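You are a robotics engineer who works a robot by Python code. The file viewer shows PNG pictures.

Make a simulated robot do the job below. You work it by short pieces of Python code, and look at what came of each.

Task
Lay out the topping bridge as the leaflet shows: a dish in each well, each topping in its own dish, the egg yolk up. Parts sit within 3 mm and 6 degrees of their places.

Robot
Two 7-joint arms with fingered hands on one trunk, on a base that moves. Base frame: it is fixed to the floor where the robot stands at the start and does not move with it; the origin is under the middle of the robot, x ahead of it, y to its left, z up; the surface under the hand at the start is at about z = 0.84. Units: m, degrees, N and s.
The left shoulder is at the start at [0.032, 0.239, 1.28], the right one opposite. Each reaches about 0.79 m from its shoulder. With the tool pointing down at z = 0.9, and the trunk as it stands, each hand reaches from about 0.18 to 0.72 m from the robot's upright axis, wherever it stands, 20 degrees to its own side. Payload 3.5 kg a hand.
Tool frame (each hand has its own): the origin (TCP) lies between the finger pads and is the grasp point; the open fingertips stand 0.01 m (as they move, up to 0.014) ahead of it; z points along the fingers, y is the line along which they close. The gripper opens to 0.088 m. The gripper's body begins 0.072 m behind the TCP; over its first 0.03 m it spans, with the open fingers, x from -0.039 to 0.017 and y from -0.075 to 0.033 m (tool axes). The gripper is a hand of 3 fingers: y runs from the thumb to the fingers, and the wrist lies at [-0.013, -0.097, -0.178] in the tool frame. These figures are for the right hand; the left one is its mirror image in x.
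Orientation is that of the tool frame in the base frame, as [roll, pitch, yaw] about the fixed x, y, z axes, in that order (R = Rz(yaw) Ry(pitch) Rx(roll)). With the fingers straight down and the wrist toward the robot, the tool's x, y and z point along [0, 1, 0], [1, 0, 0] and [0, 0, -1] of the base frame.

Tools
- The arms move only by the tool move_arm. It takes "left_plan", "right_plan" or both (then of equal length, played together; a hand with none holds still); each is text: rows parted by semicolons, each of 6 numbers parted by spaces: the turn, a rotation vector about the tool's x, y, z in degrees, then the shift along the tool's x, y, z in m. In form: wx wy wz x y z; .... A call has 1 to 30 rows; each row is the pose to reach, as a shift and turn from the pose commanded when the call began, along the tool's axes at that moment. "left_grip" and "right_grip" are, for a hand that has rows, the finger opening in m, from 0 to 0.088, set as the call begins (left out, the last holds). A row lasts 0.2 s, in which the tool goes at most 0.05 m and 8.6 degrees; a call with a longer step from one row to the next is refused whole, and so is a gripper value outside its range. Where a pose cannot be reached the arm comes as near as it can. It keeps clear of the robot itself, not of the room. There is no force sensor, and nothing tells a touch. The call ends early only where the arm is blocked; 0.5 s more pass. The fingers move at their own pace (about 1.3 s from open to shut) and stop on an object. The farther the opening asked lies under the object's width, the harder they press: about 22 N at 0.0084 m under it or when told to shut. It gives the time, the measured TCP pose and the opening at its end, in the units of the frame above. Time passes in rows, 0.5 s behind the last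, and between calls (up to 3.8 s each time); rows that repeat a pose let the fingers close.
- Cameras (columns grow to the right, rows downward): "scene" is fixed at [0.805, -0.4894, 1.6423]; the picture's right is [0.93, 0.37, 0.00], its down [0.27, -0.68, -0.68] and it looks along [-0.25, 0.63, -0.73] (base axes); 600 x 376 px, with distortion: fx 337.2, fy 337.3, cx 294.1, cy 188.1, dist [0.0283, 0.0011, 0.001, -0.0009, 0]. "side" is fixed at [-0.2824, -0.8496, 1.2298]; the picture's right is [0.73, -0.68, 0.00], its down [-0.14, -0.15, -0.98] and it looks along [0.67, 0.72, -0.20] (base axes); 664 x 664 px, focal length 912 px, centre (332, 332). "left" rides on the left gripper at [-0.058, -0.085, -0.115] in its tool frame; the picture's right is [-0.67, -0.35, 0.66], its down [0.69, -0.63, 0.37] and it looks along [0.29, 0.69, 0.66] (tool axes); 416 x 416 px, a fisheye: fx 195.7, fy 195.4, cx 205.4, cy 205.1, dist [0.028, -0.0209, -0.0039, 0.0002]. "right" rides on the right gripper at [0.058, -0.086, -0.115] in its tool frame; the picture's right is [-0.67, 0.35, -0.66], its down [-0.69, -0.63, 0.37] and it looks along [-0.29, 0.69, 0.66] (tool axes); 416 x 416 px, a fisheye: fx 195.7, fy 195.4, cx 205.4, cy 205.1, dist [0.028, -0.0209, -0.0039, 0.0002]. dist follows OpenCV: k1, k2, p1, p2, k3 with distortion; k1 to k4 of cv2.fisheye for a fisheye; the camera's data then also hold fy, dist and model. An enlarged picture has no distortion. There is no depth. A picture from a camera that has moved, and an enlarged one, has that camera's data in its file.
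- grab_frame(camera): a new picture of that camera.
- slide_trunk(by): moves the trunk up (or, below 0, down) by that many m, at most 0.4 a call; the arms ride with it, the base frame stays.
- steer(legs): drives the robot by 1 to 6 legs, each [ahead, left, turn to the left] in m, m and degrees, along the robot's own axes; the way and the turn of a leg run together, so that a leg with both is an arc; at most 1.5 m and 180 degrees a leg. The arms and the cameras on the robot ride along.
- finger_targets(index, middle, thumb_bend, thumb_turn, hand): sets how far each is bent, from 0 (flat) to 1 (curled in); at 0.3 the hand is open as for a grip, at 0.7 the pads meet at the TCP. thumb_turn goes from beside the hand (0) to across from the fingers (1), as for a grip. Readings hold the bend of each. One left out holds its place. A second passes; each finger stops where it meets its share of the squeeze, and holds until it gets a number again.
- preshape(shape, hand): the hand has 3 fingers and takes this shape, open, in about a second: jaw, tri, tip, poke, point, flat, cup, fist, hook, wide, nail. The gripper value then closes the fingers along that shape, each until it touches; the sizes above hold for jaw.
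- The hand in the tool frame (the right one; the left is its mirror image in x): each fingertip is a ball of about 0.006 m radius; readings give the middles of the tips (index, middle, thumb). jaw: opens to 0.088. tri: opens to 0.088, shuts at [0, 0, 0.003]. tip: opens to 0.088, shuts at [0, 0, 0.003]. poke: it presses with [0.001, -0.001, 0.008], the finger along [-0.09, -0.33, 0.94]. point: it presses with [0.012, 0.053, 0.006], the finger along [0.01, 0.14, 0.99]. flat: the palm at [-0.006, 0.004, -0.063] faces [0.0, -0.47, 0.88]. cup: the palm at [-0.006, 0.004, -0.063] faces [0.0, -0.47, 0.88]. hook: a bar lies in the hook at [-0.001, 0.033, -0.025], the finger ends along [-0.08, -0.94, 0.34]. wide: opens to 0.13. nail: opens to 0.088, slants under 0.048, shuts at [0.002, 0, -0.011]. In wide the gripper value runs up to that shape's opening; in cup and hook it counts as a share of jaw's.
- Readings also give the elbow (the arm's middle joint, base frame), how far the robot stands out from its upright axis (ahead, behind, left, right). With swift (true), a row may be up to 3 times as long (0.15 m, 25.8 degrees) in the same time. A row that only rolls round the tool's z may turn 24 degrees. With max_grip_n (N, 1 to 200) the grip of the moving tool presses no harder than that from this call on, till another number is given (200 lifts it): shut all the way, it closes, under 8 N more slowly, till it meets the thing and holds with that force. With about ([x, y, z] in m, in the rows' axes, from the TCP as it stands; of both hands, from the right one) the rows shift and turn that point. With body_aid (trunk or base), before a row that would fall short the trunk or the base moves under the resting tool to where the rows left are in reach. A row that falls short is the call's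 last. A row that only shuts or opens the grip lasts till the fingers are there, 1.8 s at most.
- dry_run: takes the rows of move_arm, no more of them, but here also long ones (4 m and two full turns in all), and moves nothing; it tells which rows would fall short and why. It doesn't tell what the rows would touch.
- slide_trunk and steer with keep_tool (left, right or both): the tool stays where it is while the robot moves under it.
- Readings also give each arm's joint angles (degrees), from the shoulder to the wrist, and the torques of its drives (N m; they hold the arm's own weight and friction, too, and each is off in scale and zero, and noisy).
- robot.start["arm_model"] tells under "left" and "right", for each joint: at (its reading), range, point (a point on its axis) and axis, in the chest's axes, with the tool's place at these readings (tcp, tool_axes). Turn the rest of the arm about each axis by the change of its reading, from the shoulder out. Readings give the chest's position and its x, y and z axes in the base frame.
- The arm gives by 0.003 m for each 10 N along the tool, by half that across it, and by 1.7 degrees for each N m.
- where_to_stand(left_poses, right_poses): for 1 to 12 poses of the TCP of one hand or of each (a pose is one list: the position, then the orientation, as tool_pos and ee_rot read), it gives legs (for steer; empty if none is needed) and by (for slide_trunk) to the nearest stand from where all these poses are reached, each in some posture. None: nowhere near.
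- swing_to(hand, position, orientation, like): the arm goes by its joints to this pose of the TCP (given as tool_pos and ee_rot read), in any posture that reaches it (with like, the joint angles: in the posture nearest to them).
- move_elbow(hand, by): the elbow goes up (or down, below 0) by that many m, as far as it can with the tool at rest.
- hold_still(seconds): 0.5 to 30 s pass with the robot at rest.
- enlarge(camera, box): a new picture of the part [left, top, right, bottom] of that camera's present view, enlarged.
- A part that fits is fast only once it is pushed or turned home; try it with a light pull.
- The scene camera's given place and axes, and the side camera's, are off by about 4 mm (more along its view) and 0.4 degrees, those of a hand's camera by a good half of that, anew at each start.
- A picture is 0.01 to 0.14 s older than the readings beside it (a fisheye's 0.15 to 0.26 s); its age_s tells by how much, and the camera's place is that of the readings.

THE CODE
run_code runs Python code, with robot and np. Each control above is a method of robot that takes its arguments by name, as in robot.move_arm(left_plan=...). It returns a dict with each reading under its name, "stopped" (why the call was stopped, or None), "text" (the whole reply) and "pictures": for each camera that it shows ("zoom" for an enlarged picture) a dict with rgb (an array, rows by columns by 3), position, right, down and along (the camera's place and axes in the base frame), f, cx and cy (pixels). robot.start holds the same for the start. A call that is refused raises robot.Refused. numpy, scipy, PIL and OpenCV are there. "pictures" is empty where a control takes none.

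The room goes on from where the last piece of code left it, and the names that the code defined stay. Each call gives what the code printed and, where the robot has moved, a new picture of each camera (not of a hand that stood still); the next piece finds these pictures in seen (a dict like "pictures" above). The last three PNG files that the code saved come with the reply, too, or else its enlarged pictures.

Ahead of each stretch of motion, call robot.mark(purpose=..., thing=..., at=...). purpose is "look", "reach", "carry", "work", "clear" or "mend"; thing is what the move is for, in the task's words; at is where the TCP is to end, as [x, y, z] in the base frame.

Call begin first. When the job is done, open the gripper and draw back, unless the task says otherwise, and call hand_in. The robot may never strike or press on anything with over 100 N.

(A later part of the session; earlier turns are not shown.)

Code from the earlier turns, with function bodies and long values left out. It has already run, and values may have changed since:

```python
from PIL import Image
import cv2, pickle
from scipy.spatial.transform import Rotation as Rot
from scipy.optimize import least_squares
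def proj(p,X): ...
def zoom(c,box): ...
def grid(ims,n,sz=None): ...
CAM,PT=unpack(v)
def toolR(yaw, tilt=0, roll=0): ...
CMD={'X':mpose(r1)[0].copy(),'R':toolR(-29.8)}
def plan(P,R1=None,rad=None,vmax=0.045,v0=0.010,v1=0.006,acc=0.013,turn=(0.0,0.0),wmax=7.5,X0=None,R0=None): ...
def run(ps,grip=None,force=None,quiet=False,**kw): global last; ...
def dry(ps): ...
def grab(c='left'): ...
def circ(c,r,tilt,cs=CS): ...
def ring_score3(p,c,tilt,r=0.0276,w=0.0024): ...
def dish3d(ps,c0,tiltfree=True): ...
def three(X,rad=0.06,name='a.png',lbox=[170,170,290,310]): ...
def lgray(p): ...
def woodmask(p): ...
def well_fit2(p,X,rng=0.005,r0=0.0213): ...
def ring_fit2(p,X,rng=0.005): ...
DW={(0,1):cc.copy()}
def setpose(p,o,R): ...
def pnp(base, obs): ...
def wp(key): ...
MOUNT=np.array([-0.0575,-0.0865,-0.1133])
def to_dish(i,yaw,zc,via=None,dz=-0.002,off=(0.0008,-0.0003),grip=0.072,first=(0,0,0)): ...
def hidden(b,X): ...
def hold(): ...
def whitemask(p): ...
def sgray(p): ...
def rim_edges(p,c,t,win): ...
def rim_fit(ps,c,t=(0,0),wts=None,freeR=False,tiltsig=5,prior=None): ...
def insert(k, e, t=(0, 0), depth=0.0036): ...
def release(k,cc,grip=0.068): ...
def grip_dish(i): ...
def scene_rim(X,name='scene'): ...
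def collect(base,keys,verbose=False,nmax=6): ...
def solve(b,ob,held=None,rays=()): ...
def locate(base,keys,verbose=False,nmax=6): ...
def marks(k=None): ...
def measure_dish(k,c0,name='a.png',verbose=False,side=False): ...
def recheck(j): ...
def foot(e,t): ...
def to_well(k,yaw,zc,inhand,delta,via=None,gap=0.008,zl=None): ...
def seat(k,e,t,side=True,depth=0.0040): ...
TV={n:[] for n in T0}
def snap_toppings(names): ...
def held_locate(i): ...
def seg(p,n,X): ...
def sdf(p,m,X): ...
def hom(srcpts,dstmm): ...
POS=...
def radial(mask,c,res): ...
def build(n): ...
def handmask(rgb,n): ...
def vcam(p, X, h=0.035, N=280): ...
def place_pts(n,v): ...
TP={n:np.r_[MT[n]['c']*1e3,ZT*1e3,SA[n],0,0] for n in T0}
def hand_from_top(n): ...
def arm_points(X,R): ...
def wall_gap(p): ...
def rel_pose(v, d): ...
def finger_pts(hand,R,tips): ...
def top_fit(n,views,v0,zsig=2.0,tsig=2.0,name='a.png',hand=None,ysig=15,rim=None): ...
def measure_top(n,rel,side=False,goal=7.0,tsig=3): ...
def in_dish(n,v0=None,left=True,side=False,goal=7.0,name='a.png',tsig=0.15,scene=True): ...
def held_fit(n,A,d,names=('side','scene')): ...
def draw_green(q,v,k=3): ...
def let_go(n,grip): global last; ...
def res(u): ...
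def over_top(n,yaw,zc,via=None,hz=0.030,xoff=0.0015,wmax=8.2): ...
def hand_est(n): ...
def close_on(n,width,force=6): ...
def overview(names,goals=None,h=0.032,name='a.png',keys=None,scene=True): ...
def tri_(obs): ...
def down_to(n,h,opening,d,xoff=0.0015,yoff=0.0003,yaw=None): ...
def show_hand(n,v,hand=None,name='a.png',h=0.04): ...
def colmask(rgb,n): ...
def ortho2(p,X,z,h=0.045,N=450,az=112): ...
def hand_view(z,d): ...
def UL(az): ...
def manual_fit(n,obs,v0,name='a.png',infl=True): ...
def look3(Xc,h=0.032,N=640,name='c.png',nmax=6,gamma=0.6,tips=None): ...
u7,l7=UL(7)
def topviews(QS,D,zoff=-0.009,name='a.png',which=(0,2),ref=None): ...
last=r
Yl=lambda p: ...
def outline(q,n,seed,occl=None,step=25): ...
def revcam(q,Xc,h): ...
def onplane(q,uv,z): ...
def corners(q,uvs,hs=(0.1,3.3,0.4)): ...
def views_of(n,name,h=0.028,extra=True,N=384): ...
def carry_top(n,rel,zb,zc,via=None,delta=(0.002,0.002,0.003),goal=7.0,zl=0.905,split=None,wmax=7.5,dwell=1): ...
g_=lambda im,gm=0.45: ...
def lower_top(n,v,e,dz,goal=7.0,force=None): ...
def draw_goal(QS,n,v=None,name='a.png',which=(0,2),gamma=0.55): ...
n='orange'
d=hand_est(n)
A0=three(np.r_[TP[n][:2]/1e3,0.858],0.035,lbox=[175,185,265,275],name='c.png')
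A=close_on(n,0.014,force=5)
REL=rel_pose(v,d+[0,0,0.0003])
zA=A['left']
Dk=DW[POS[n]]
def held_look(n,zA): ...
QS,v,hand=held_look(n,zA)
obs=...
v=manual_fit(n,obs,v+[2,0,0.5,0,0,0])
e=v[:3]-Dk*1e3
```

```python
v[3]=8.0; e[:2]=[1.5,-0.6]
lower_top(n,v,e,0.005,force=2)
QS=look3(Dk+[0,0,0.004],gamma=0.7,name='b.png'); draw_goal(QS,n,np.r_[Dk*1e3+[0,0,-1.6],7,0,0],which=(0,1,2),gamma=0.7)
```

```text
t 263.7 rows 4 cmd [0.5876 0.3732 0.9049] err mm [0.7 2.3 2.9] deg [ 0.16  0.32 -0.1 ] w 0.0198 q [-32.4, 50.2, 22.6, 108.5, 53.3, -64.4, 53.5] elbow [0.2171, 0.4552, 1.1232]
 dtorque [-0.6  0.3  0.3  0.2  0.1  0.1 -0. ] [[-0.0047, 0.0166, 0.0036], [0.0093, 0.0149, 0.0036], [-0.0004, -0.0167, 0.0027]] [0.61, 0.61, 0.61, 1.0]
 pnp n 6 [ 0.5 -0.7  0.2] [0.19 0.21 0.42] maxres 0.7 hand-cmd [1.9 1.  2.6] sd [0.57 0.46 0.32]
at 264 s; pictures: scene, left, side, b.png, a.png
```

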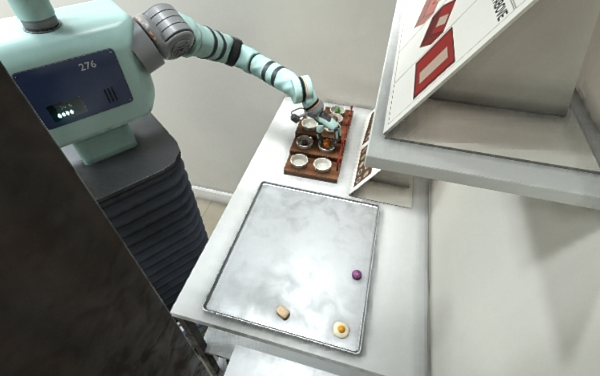

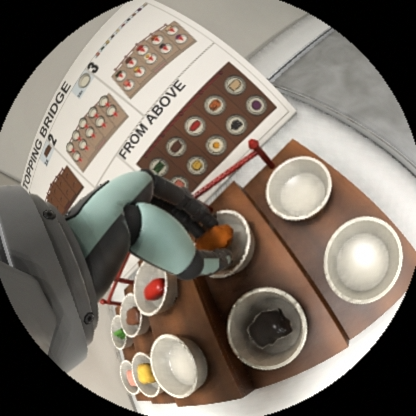

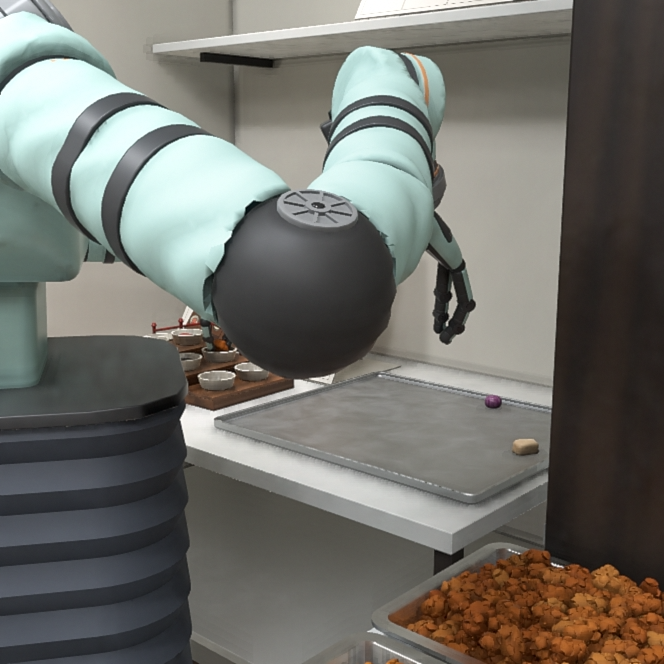

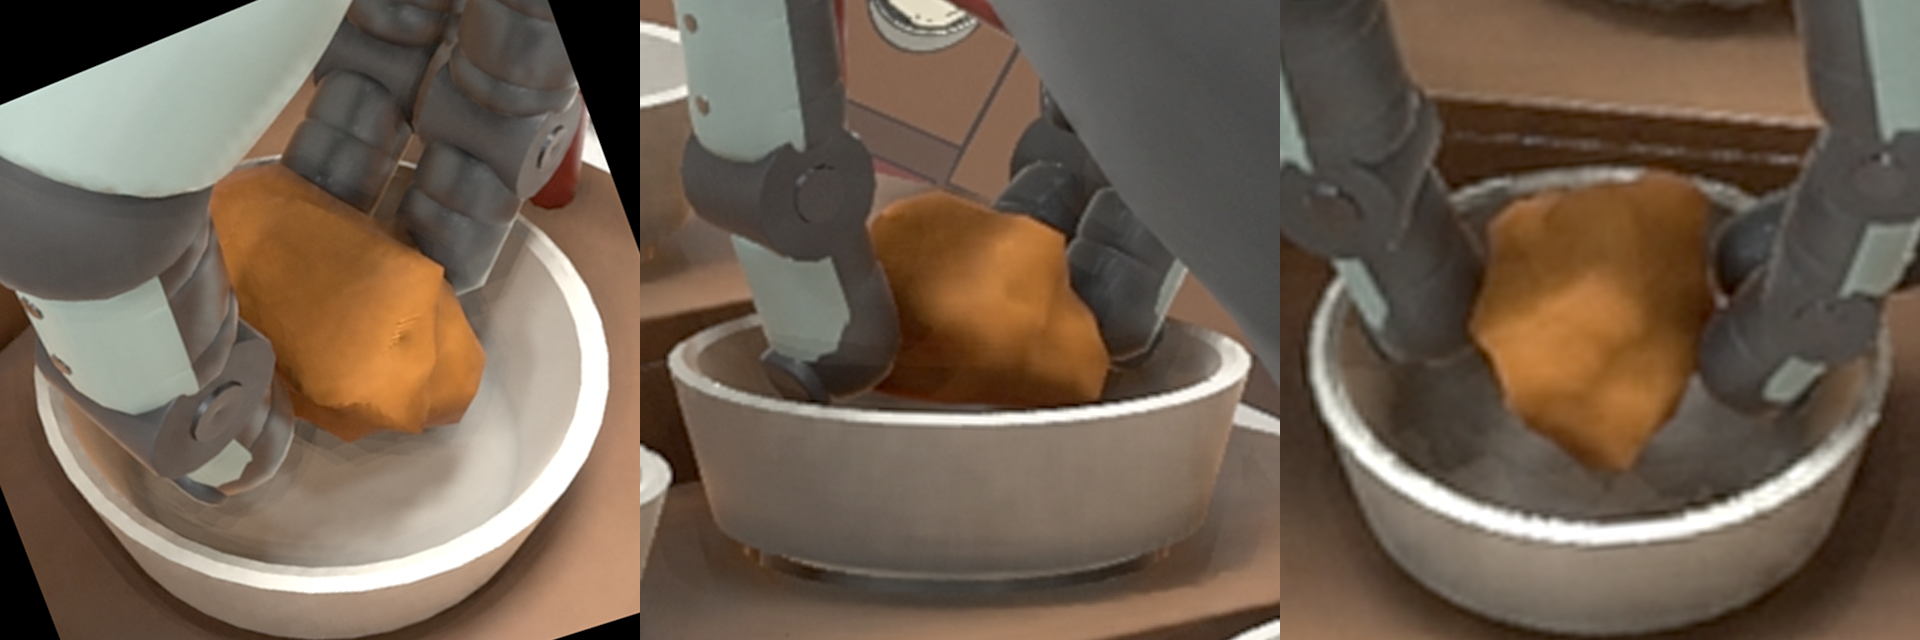

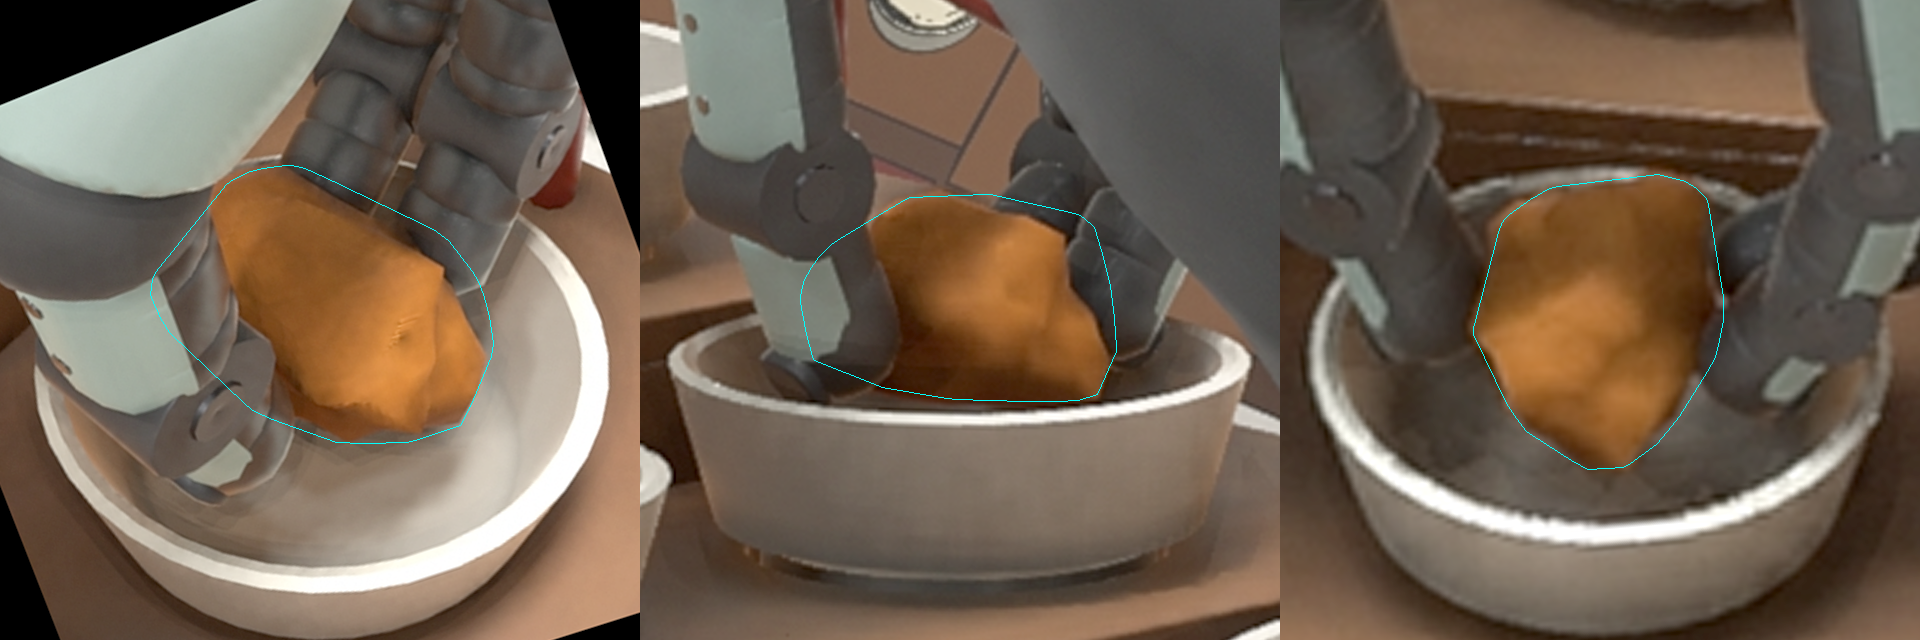

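```python
let_go(n,0.0268)
QS=look3(Dk-[0,0,0.004],gamma=0.7,name='b.png'); draw_goal(QS,n,which=(0,1,2),gamma=0.7)
```

```text
t 264.9 rows 2 cmd [0.5876 0.3732 0.9049] err mm [0.7 2.3 3.1] deg [ 0.16  0.32 -0.1 ] w 0.0244 q [-32.4, 50.2, 22.6, 108.5, 53.2, -64.4, 53.6] elbow [0.2171, 0.4552, 1.1232]
 tips [[-0.0052, 0.0189, 0.004], [0.0093, 0.0189, 0.0026], [0.0004, -0.0208, 0.0039]]
 pnp n 6 [ 0.3 -0.   0.3] [-0.01  0.03  0.07] maxres 1.7 hand-cmd [1.6 1.7 2.9] sd [0.37 0.35 0.27]
at 265 s; pictures: scene, left, side, b.png, a.png
```

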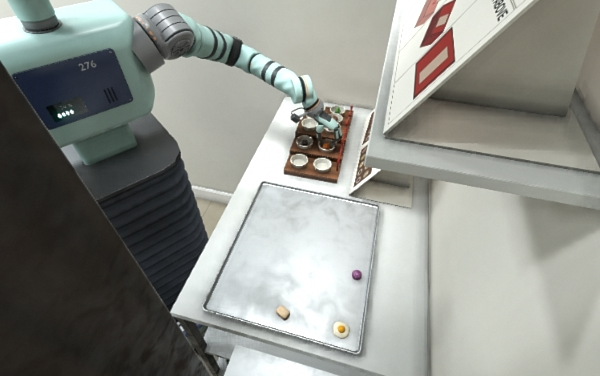

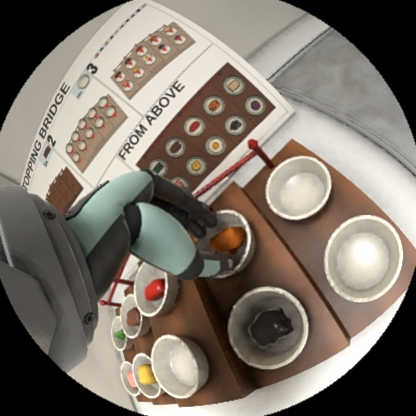

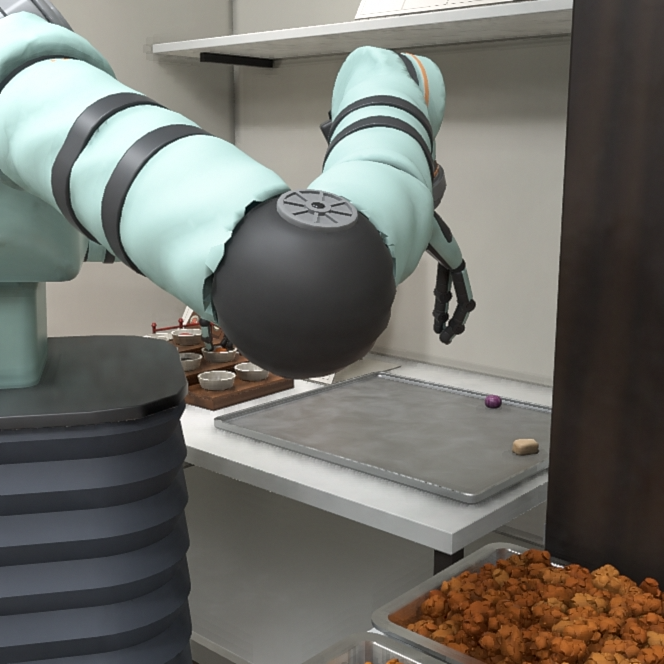

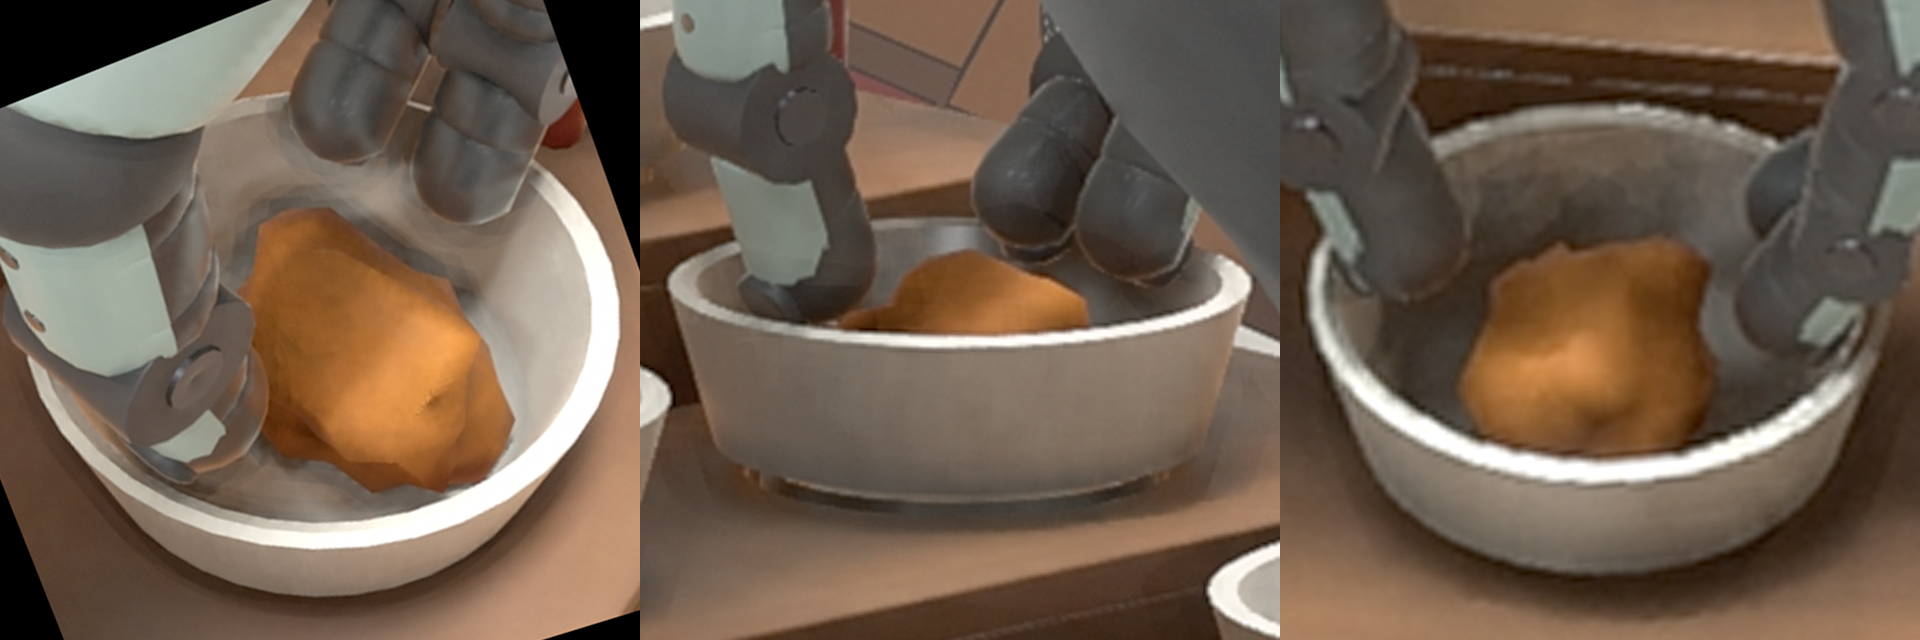

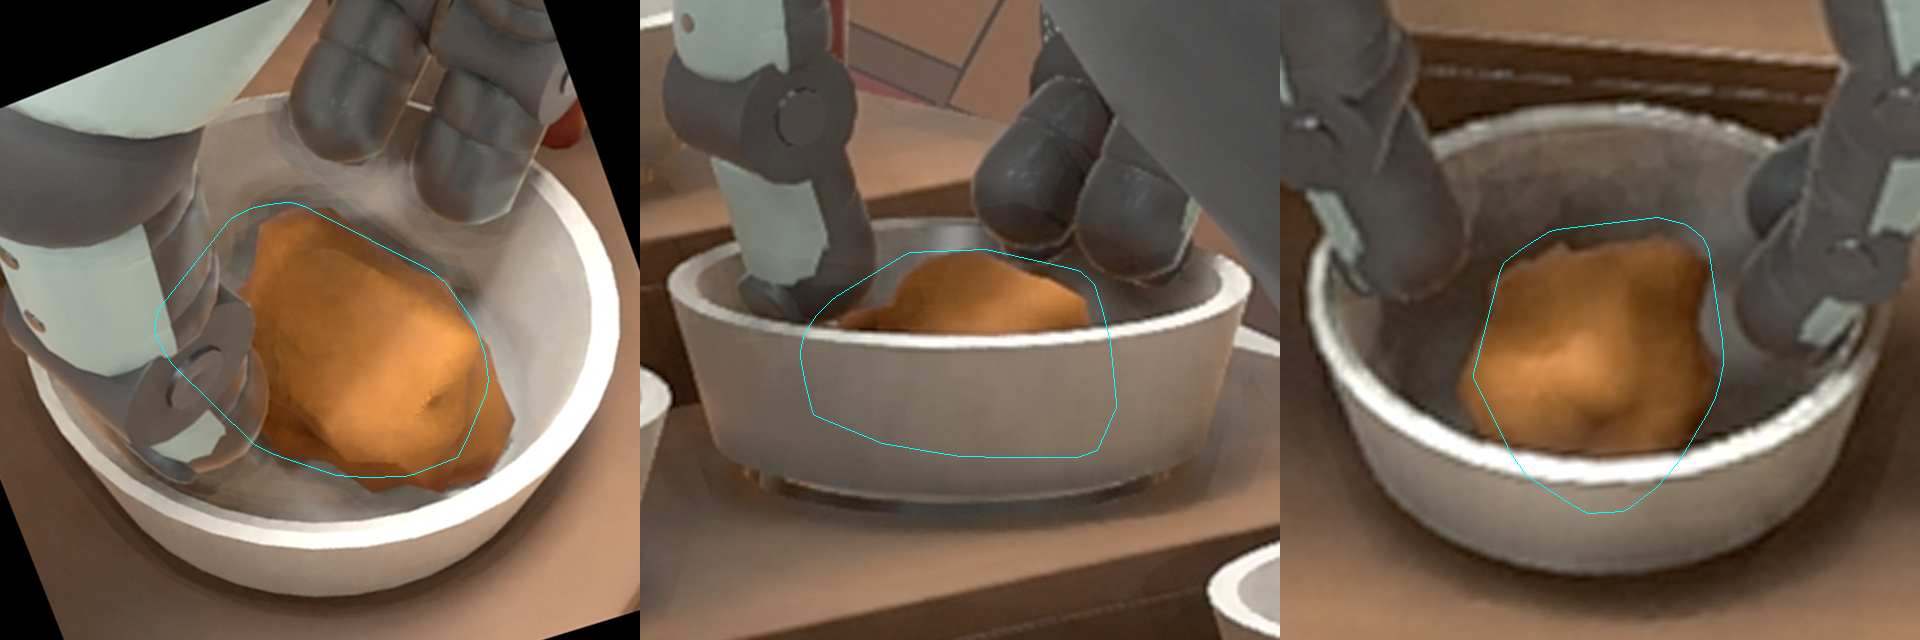

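```python
QH=None
last=robot.hold_still(seconds=0.5)
QS=look3(Dk-[0,0,0.005],gamma=0.7,name='b.png',h=0.027,N=660)
X=np.r_[TP[n][:2]/1e3,0.8515]
QT=[vcam(p,X,0.027,660) for p in (hand_view(A0['left'],d+[0,0,0.002]),TV[n][0],TV[n][1],TV[n][2],TV[n][4],TV[n][5])]
Image.fromarray(grid([g_(q['rgb'],0.7) for q in QT],3)).save('a.png')
```

```text
pnp n 6 [0.3 0.  0.2] [0.   0.06 0.07] maxres 1.2 hand-cmd [1.6 1.6 2.8] sd [0.37 0.36 0.28]
at 265 s; pictures: scene, side, b.png, a.png
```

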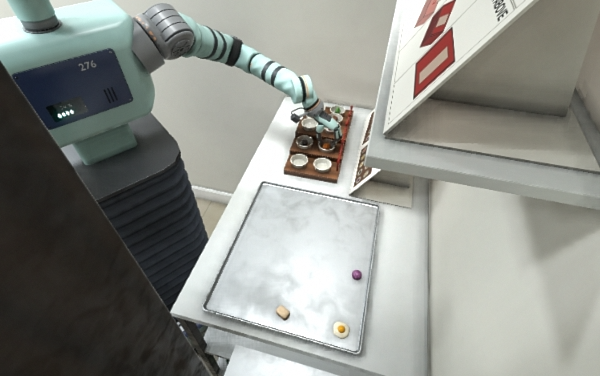

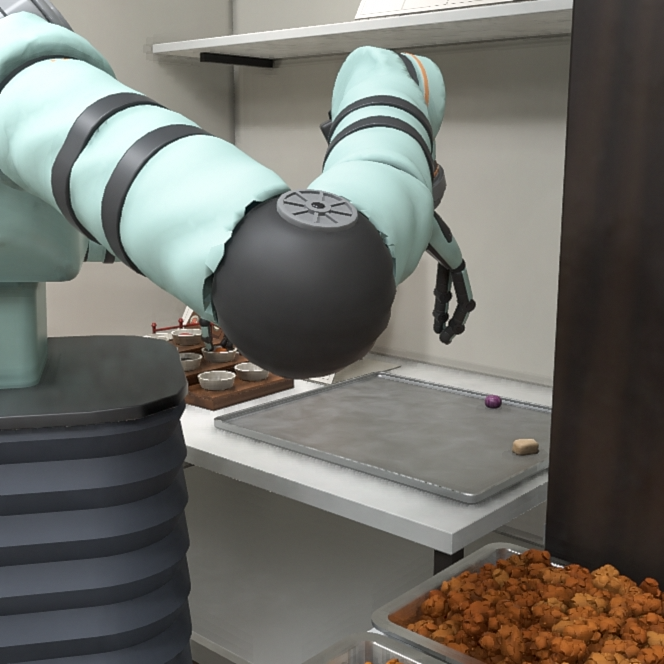

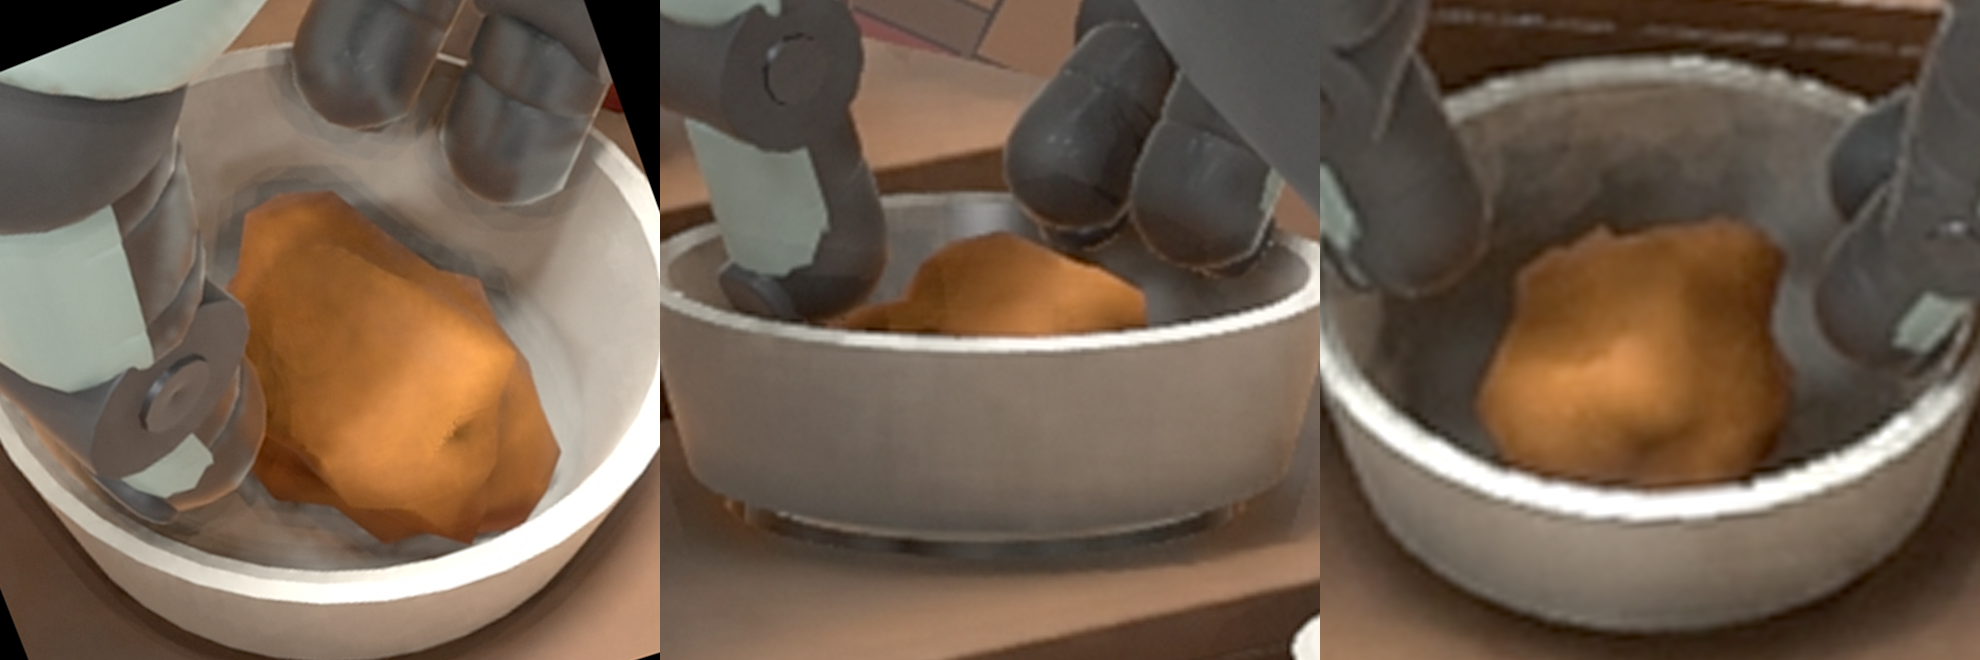

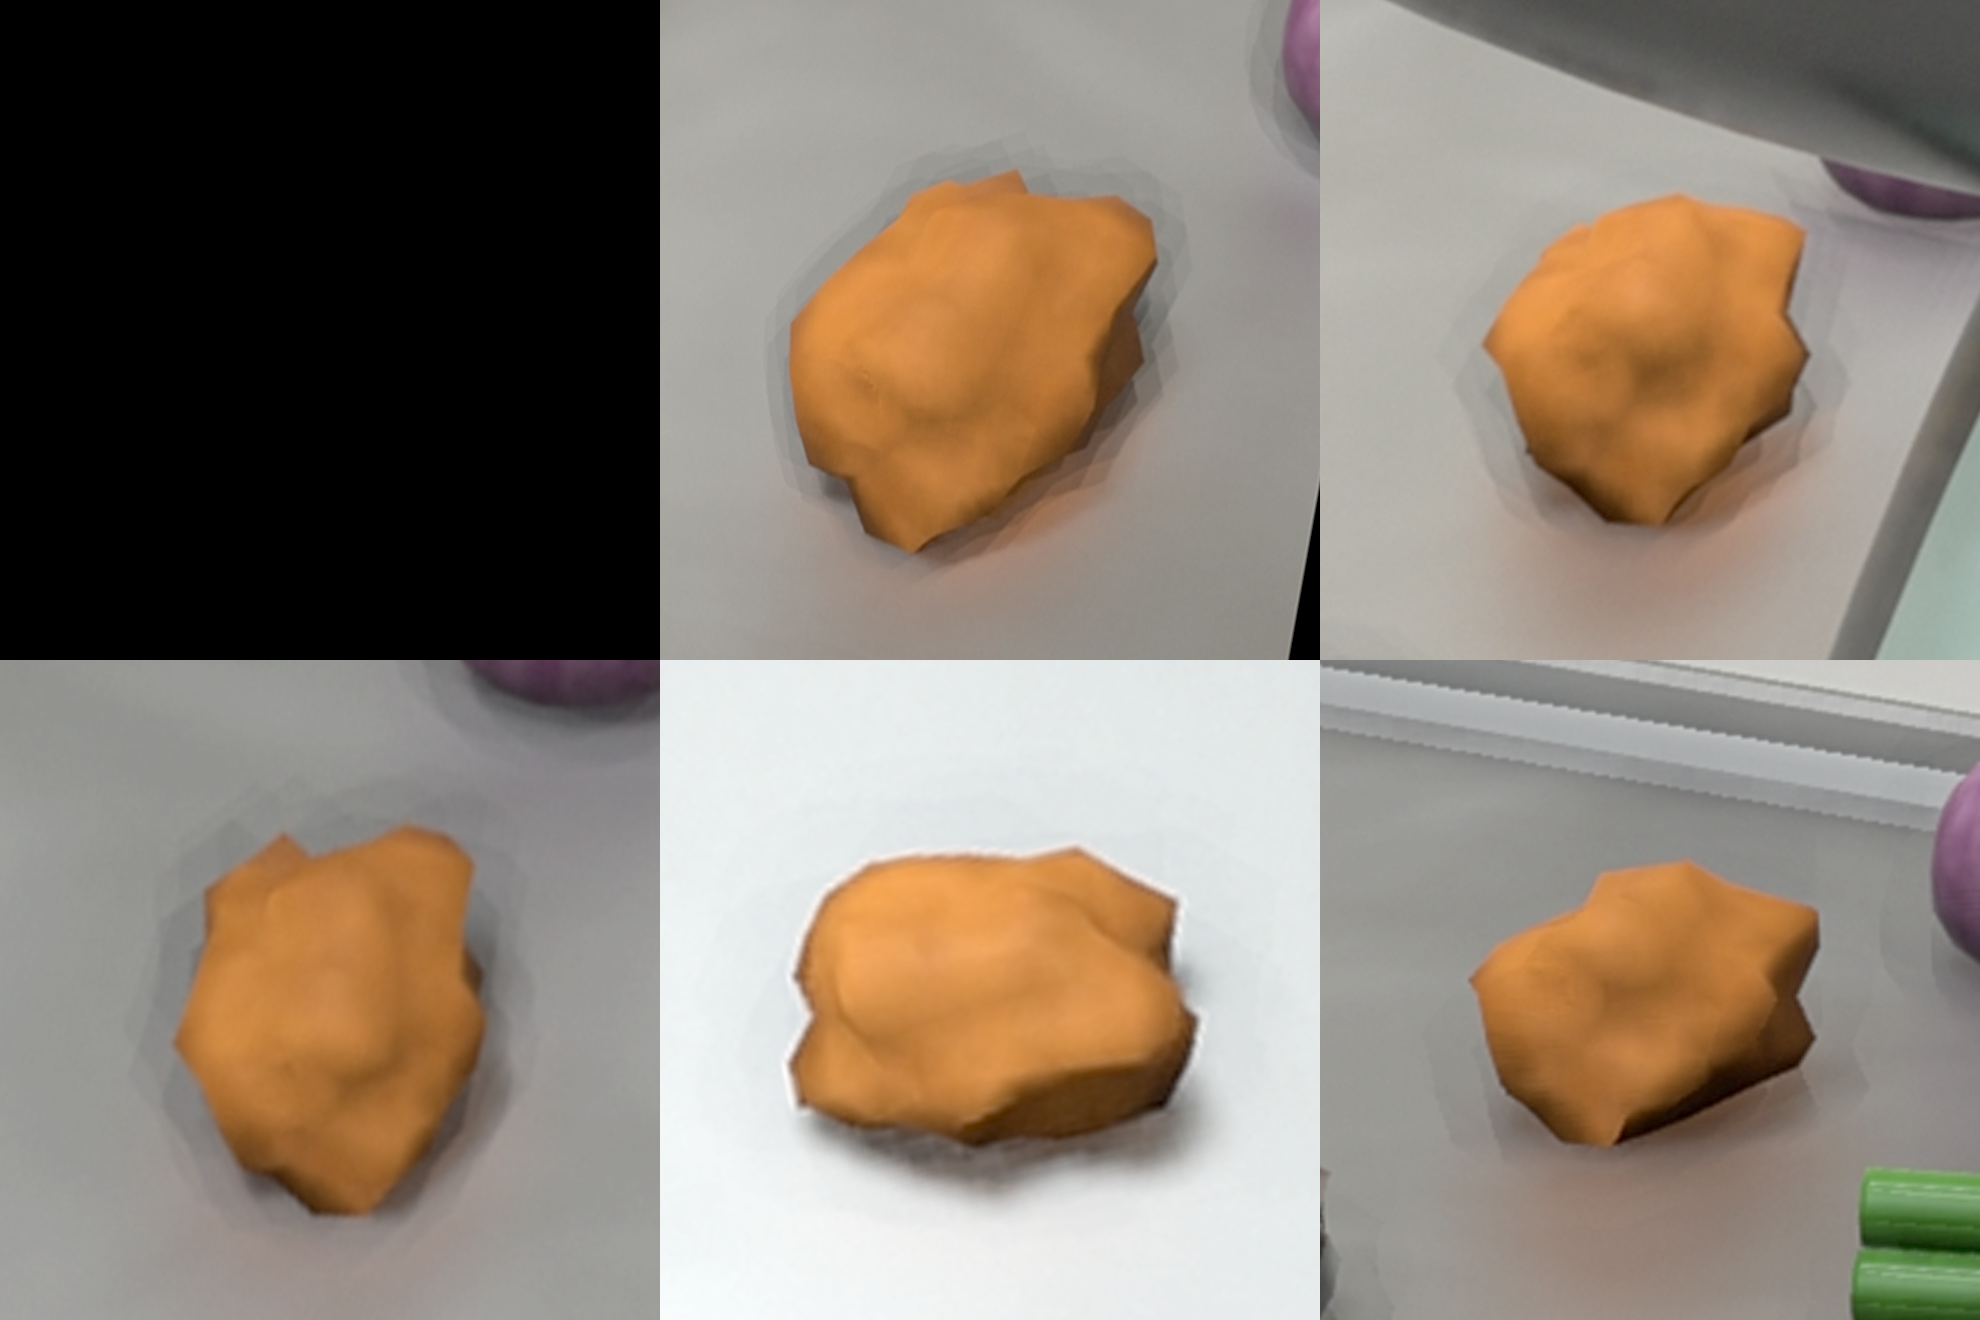

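```python
Q=QT
FO={'F1':[(1,(358,170)),(3,(283,173)),(4,(518,240))],'F2':[(3,(207,230)),(4,(418,188))],'F3':[(2,(164,346)),(3,(177,382)),(5,(150,320))],
    'F4':[(1,(255,552)),(2,(342,527)),(3,(372,553)),(5,(295,485)),(4,(138,447))],'F5':[(2,(485,233)),(3,(472,205)),(5,(498,250))],'F6':[(2,(490,353)),(3,(485,360)),(4,(318,487))],'F7':[(2,(360,193)),(5,(368,200))]}
FL={}
for k_,ob in FO.items():
    p,e_=tri_(ob); FL[k_]=Rot.from_euler('z',-TP[n][3],degrees=True).apply(p-TP[n][:3]/1e3); print(k_,(FL[k_]*1e3).round(1),e_)
OBSF=[(0,'F4',(561,455)),(0,'F6',(483,283)),(0,'F5',(332,192)),(2,'F1',(285,228)),(2,'F3',(160,398)),(2,'F6',(470,380)),(2,'F5',(465,255)),(1,'F7',(345,232)),(2,'F2',(197,278))]
def fres(x,free):
    Rr_=Rot.from_euler('zxy',[x[2],x[3]*free,x[4]*free],degrees=True); c=Dk+np.array([x[0],x[1],-15.3+x[5]*free])/1e3
    return np.r_[np.concatenate([(proj(QS[i],(c+Rr_.apply(FL[k_]))[None])[0]-uv)*QS[i]['mm'] for i,k_,uv in OBSF]),x[3:]*0.01]
for free in (0,1):
    s=least_squares(fres,[0,-3,7,0,0,0],args=(free,),loss='soft_l1',f_scale=0.5); print(s.x.round(1),s.fun.round(1))
    if not free: xo=s.x
vo=np.r_[Dk*1e3+[xo[0],xo[1],-15.3],xo[2],0,0]; ims=[]
for q in QS:
    im=g_(q['rgb'],0.7).copy(); cv2.polylines(im,[cv2.convexHull(proj(q,place_pts(n,vo)).round().astype(np.int32))],True,(0,255,255),1)
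    for k_,p in FL.items():
        u=proj(q,(vo[:3]/1e3+Rot.from_euler('z',vo[3],degrees=True).apply(p))[None])[0].astype(int); cv2.circle(im,tuple(u),3,(255,0,255),-1); cv2.putText(im,k_,tuple(u+4),0,0.5,(0,0,255),1)
    ims.append(im)
Image.fromarray(np.hstack(ims)).save('a.png'); print('dish vs well',(Dk-PT[('w',POS[n])])*1e3, (scene_rim(Dk)[0]-Dk)*1e3)
```

```text
F1 [-6.3 15.9  9.8] [0.8, 0.5, 0.3]
F2 [-11.4   8.4  10.3] [0.2, 0.2]
F3 [-11.6  -9.   10.2] [0.1, 0.3, 0.4]
F4 [  4.7 -16.7   0.3] [1.1, 0.3, 0.6, 0.1, 0.3]
F5 [10.6 10.  13.9] [0.2, 0.1, 0.2]
F6 [13.7 -2.2  8.7] [0.4, 0.8, 0.9]
F7 [ 1.2  5.  18.5] [0.2, 0.2]
[-0.  -3.3  5.1  0.   0.   0. ] [-0.6  2.5 -0.5 -0.7  0.6 -0.1 -0.9  0.1  0.1  1.2  1.   2.   0.1  0.2 -1.7 -0.4  0.2 -0.1  0.   0.   0. ]
[ 0.  -4.   4.3 -4.6 -1.5  0.7] [ 0.   1.7 -0.4 -1.2  0.3 -0.2 -0.8  0.6 -0.1  0.   0.8  1.3  0.1 -0.  -2.4 -0.7  0.2 -0.1 -0.  -0.   0. ]
dish vs well [-0.2526 -1.0245 19.7   ] [-0.0031 -0.0413  0.    ]
at 265 s; pictures: a.png
```

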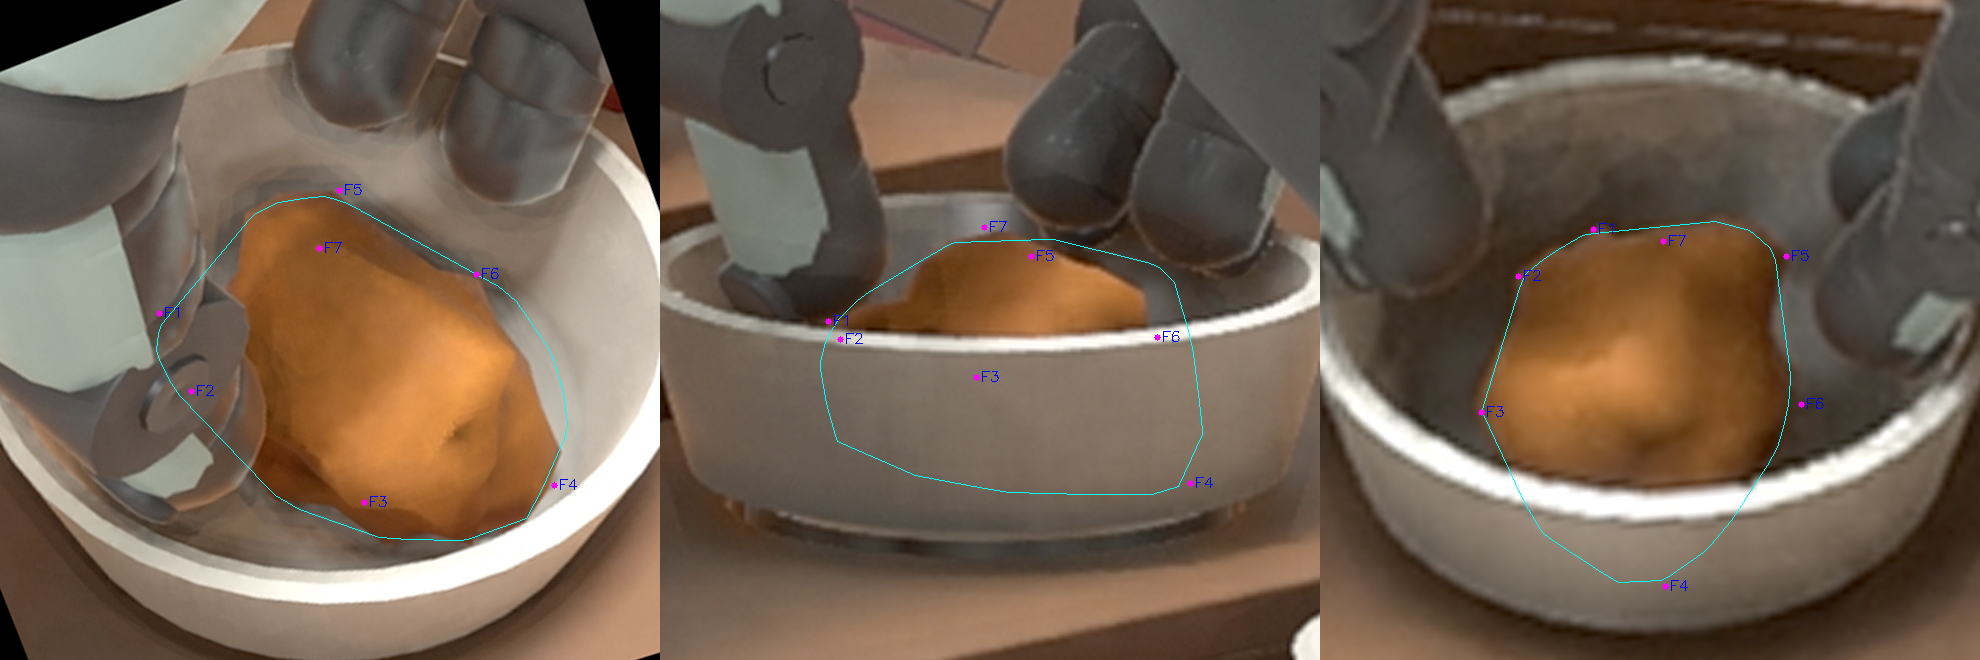

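```python
Q=QS; Dl=lambda p:(np.array([(p-Dk)@u7,(p-Dk)@l7,(p-Dk)[2]])*1e3).round(1)
for nm,ob in {'H':[(0,(515,350)),(1,(485,293))],'H2':[(0,(515,350)),(1,(485,293)),(2,(340,345))],'top':[(1,(345,232)),(0,(320,255))],'thumb':[(1,(160,250)),(2,(100,225))],'index':[(0,(505,140)),(1,(535,205)),(2,(560,305))],'middle':[(0,(355,65)),(1,(408,165)),(2,(572,172))]}.items():
    p,e_=tri_(ob); print(nm,Dl(p),e_)
hand=QS[0]['position']-CMD['R']@MOUNT
print([Dl(CMD['X']+[0.001,0.0025,0.0008]+CMD['R']@np.array(t)) for t in last['left_fingertips']])
Q=QT
for nm,ob in {'endA':[(4,(137,315)),(1,(150,463)),(3,(250,505))],'endB':[(4,(130,410)),(1,(205,530)),(2,(288,522))]}.items():
    p,e_=tri_(ob); print(nm,(Rot.from_euler('z',-TP[n][3],degrees=True).apply(p-TP[n][:3]/1e3)*1e3).round(1),e_)
```

```text
H [  3.1 -15.4   0.2] [0.1, 0.1]
H2 [  2.5 -14.7   2. ] [1.3, 2.0, 3.0]
top [1.5 1.1 2.6] [0.8, 0.8]
thumb [-18.9  -0.3   4.5] [0.0, 0.0]
index [19.3 -4.1  3.3] [0.1, 0.2, 0.1]
middle [18.6 10.7  4.5] [0.2, 0.2, 0.3]
[array([17.9, -5.6,  4.9]), array([17.7,  8.9,  6.3]), array([-21.8,  -0.6,   5. ])]
endA [ -5.5 -16.    4.4] [0.6, 1.2, 0.9]
endB [  0.1 -16.9  -0.2] [0.7, 1.2, 0.5]
at 265 s; pictures: none, as the robot has not moved
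```

```python
X=CMD['X']; R0_=CMD['R']; T0_=Dk+(-19.2*u7+0.3*l7+[0,0,4.3])/1e3
th0=np.array([0.0,-0.0197,0.003]); th1=np.array([0.0,-0.0148,0.003]); dT=T0_-(X+R0_@th0); print('thumb offset',dT*1e3)
Rg=toolR(8,15); Tg=Dk+(3.3*u7-20.3*l7+[0,0,11.5])/1e3; Hy=Tg-Rg@th1-dT
ps=plan([X+[0,0,0.016],Hy+[0,0,0.005],Hy],Rg,rad=[0.006,0.004],turn=(0.006,0.004),v0=0.005,v1=0.002,acc=0.008); print(len(ps),dry(ps),Hy)
robot.mark(purpose='mend',thing='orange topping, 3.5 mm off the middle of its dish',at=Hy.tolist())
run(ps+ps[-1:],grip=0.017); print(last['left_fingertips'])
QS=look3(Dk+[0,-0.006,0.003],h=0.036,tips=[Tg],gamma=0.7)
```

```text
thumb offset [ 2.3563  3.929  -0.8   ]
5 every row is in reach [0.6063 0.3547 0.9159]
t 266.8 rows 6 cmd [0.6063 0.3547 0.9159] err mm [0.3 1.  0.8] deg [-0.04  0.3   0.3 ] w 0.0184 q [-30.5, 39.1, 23.2, 113.1, 31.9, -55.2, 53.8] elbow [0.1908, 0.4248, 1.0771]
[[-0.0051, 0.0138, 0.0033], [0.0093, 0.015, 0.0026], [0.0002, -0.0146, 0.0021]]
 pnp n 6 [-0.5 -0.4  0.1] [-0.04  0.03  0.14] maxres 0.8 hand-cmd [1.5 0.8 4.4] sd [0.38 0.31 0.29]
at 267 s; pictures: scene, left, side, c.png
```

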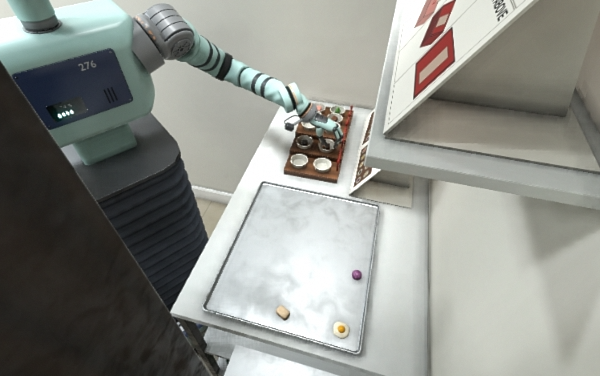

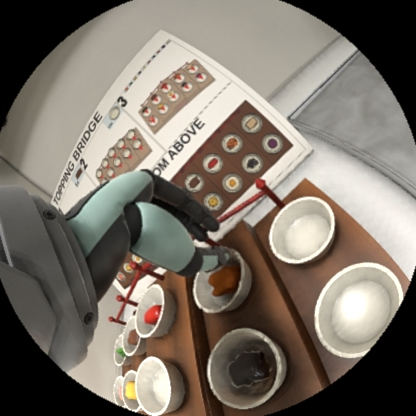

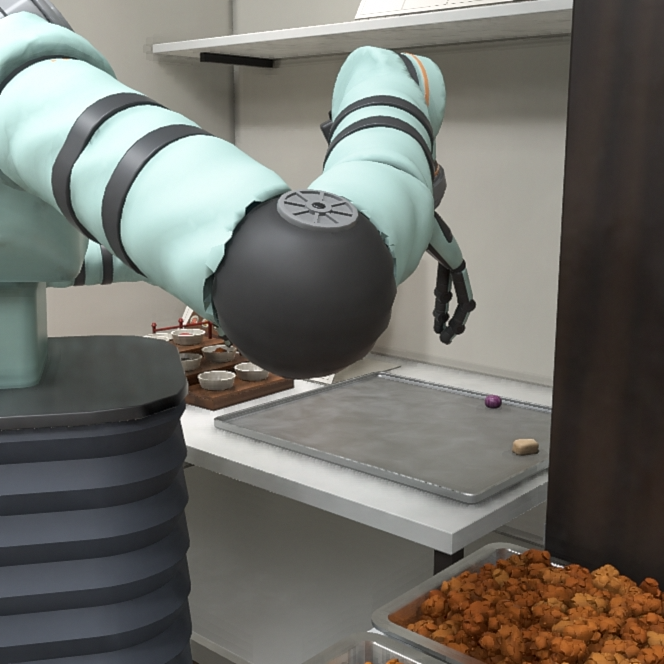

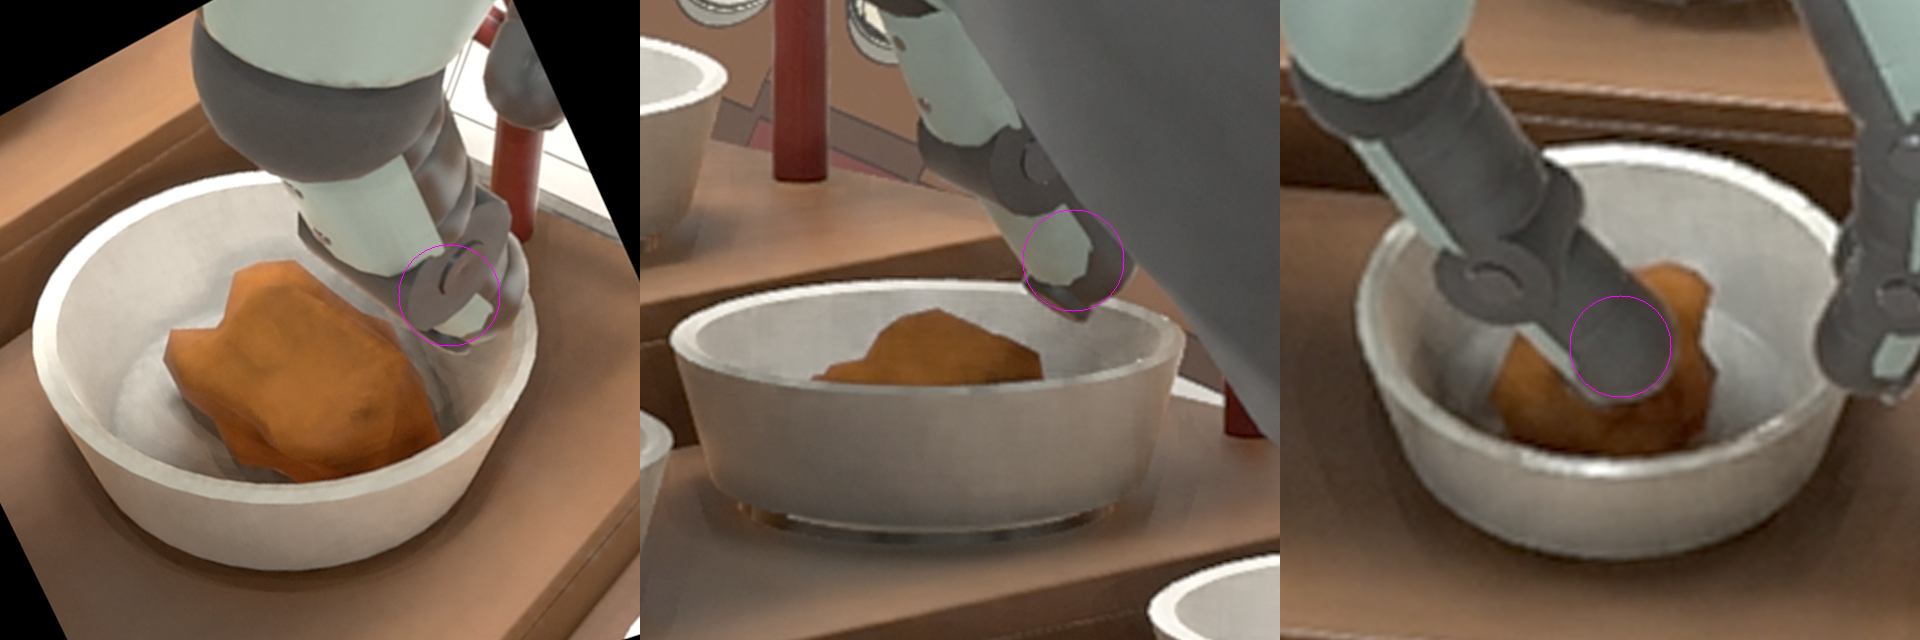

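```python
X=CMD['X']; f=lambda a,b,c:(X+((a-3.4)*u7+(b+21.2)*l7+[0,0,c-11.7])/1e3,CMD['R'])
ps=[f(3.3,-20.7,9.3),f(3.3,-20.4,6.5),f(3.3,-20.1,4.9),f(3.3,-19.8,4.6),f(3.1,-18.3,4.6),f(2.9,-16.5,4.6),f(2.9,-16.5,4.6)]
robot.mark(purpose='mend',thing='orange topping, to the middle of its dish',at=ps[-1][0].tolist())
tq=np.array(last['left_joint torques']); run(ps); print((np.array(last['left_joint torques'])-tq).round(1),last['left_fingertips'])
Q0=QS
QS=look3(Dk+[0,-0.006,0.003],h=0.036,gamma=0.7,name='b.png'); draw_goal(QS,n,which=(0,1,2),gamma=0.7)
```

```text
t 268.2 rows 7 cmd [0.6052 0.3593 0.9088] err mm [0.2 0.5 2.5] deg [0.07 0.21 0.  ] w 0.0184 q [-31.0, 38.9, 22.9, 111.7, 31.1, -52.6, 52.5] elbow [0.185, 0.4235, 1.0795]
[ 1.   0.7  0.5  0.4  0.  -0.   0. ] [[-0.0051, 0.0138, 0.0033], [0.0093, 0.015, 0.0026], [0.0002, -0.0146, 0.0021]]
 pnp n 6 [-0.3 -1.  -0.4] [-0.06 -0.01  0.17] maxres 0.7 hand-cmd [0.5 1.3 2.7] sd [0.35 0.3  0.27]
at 268 s; pictures: scene, left, side, b.png, a.png
```

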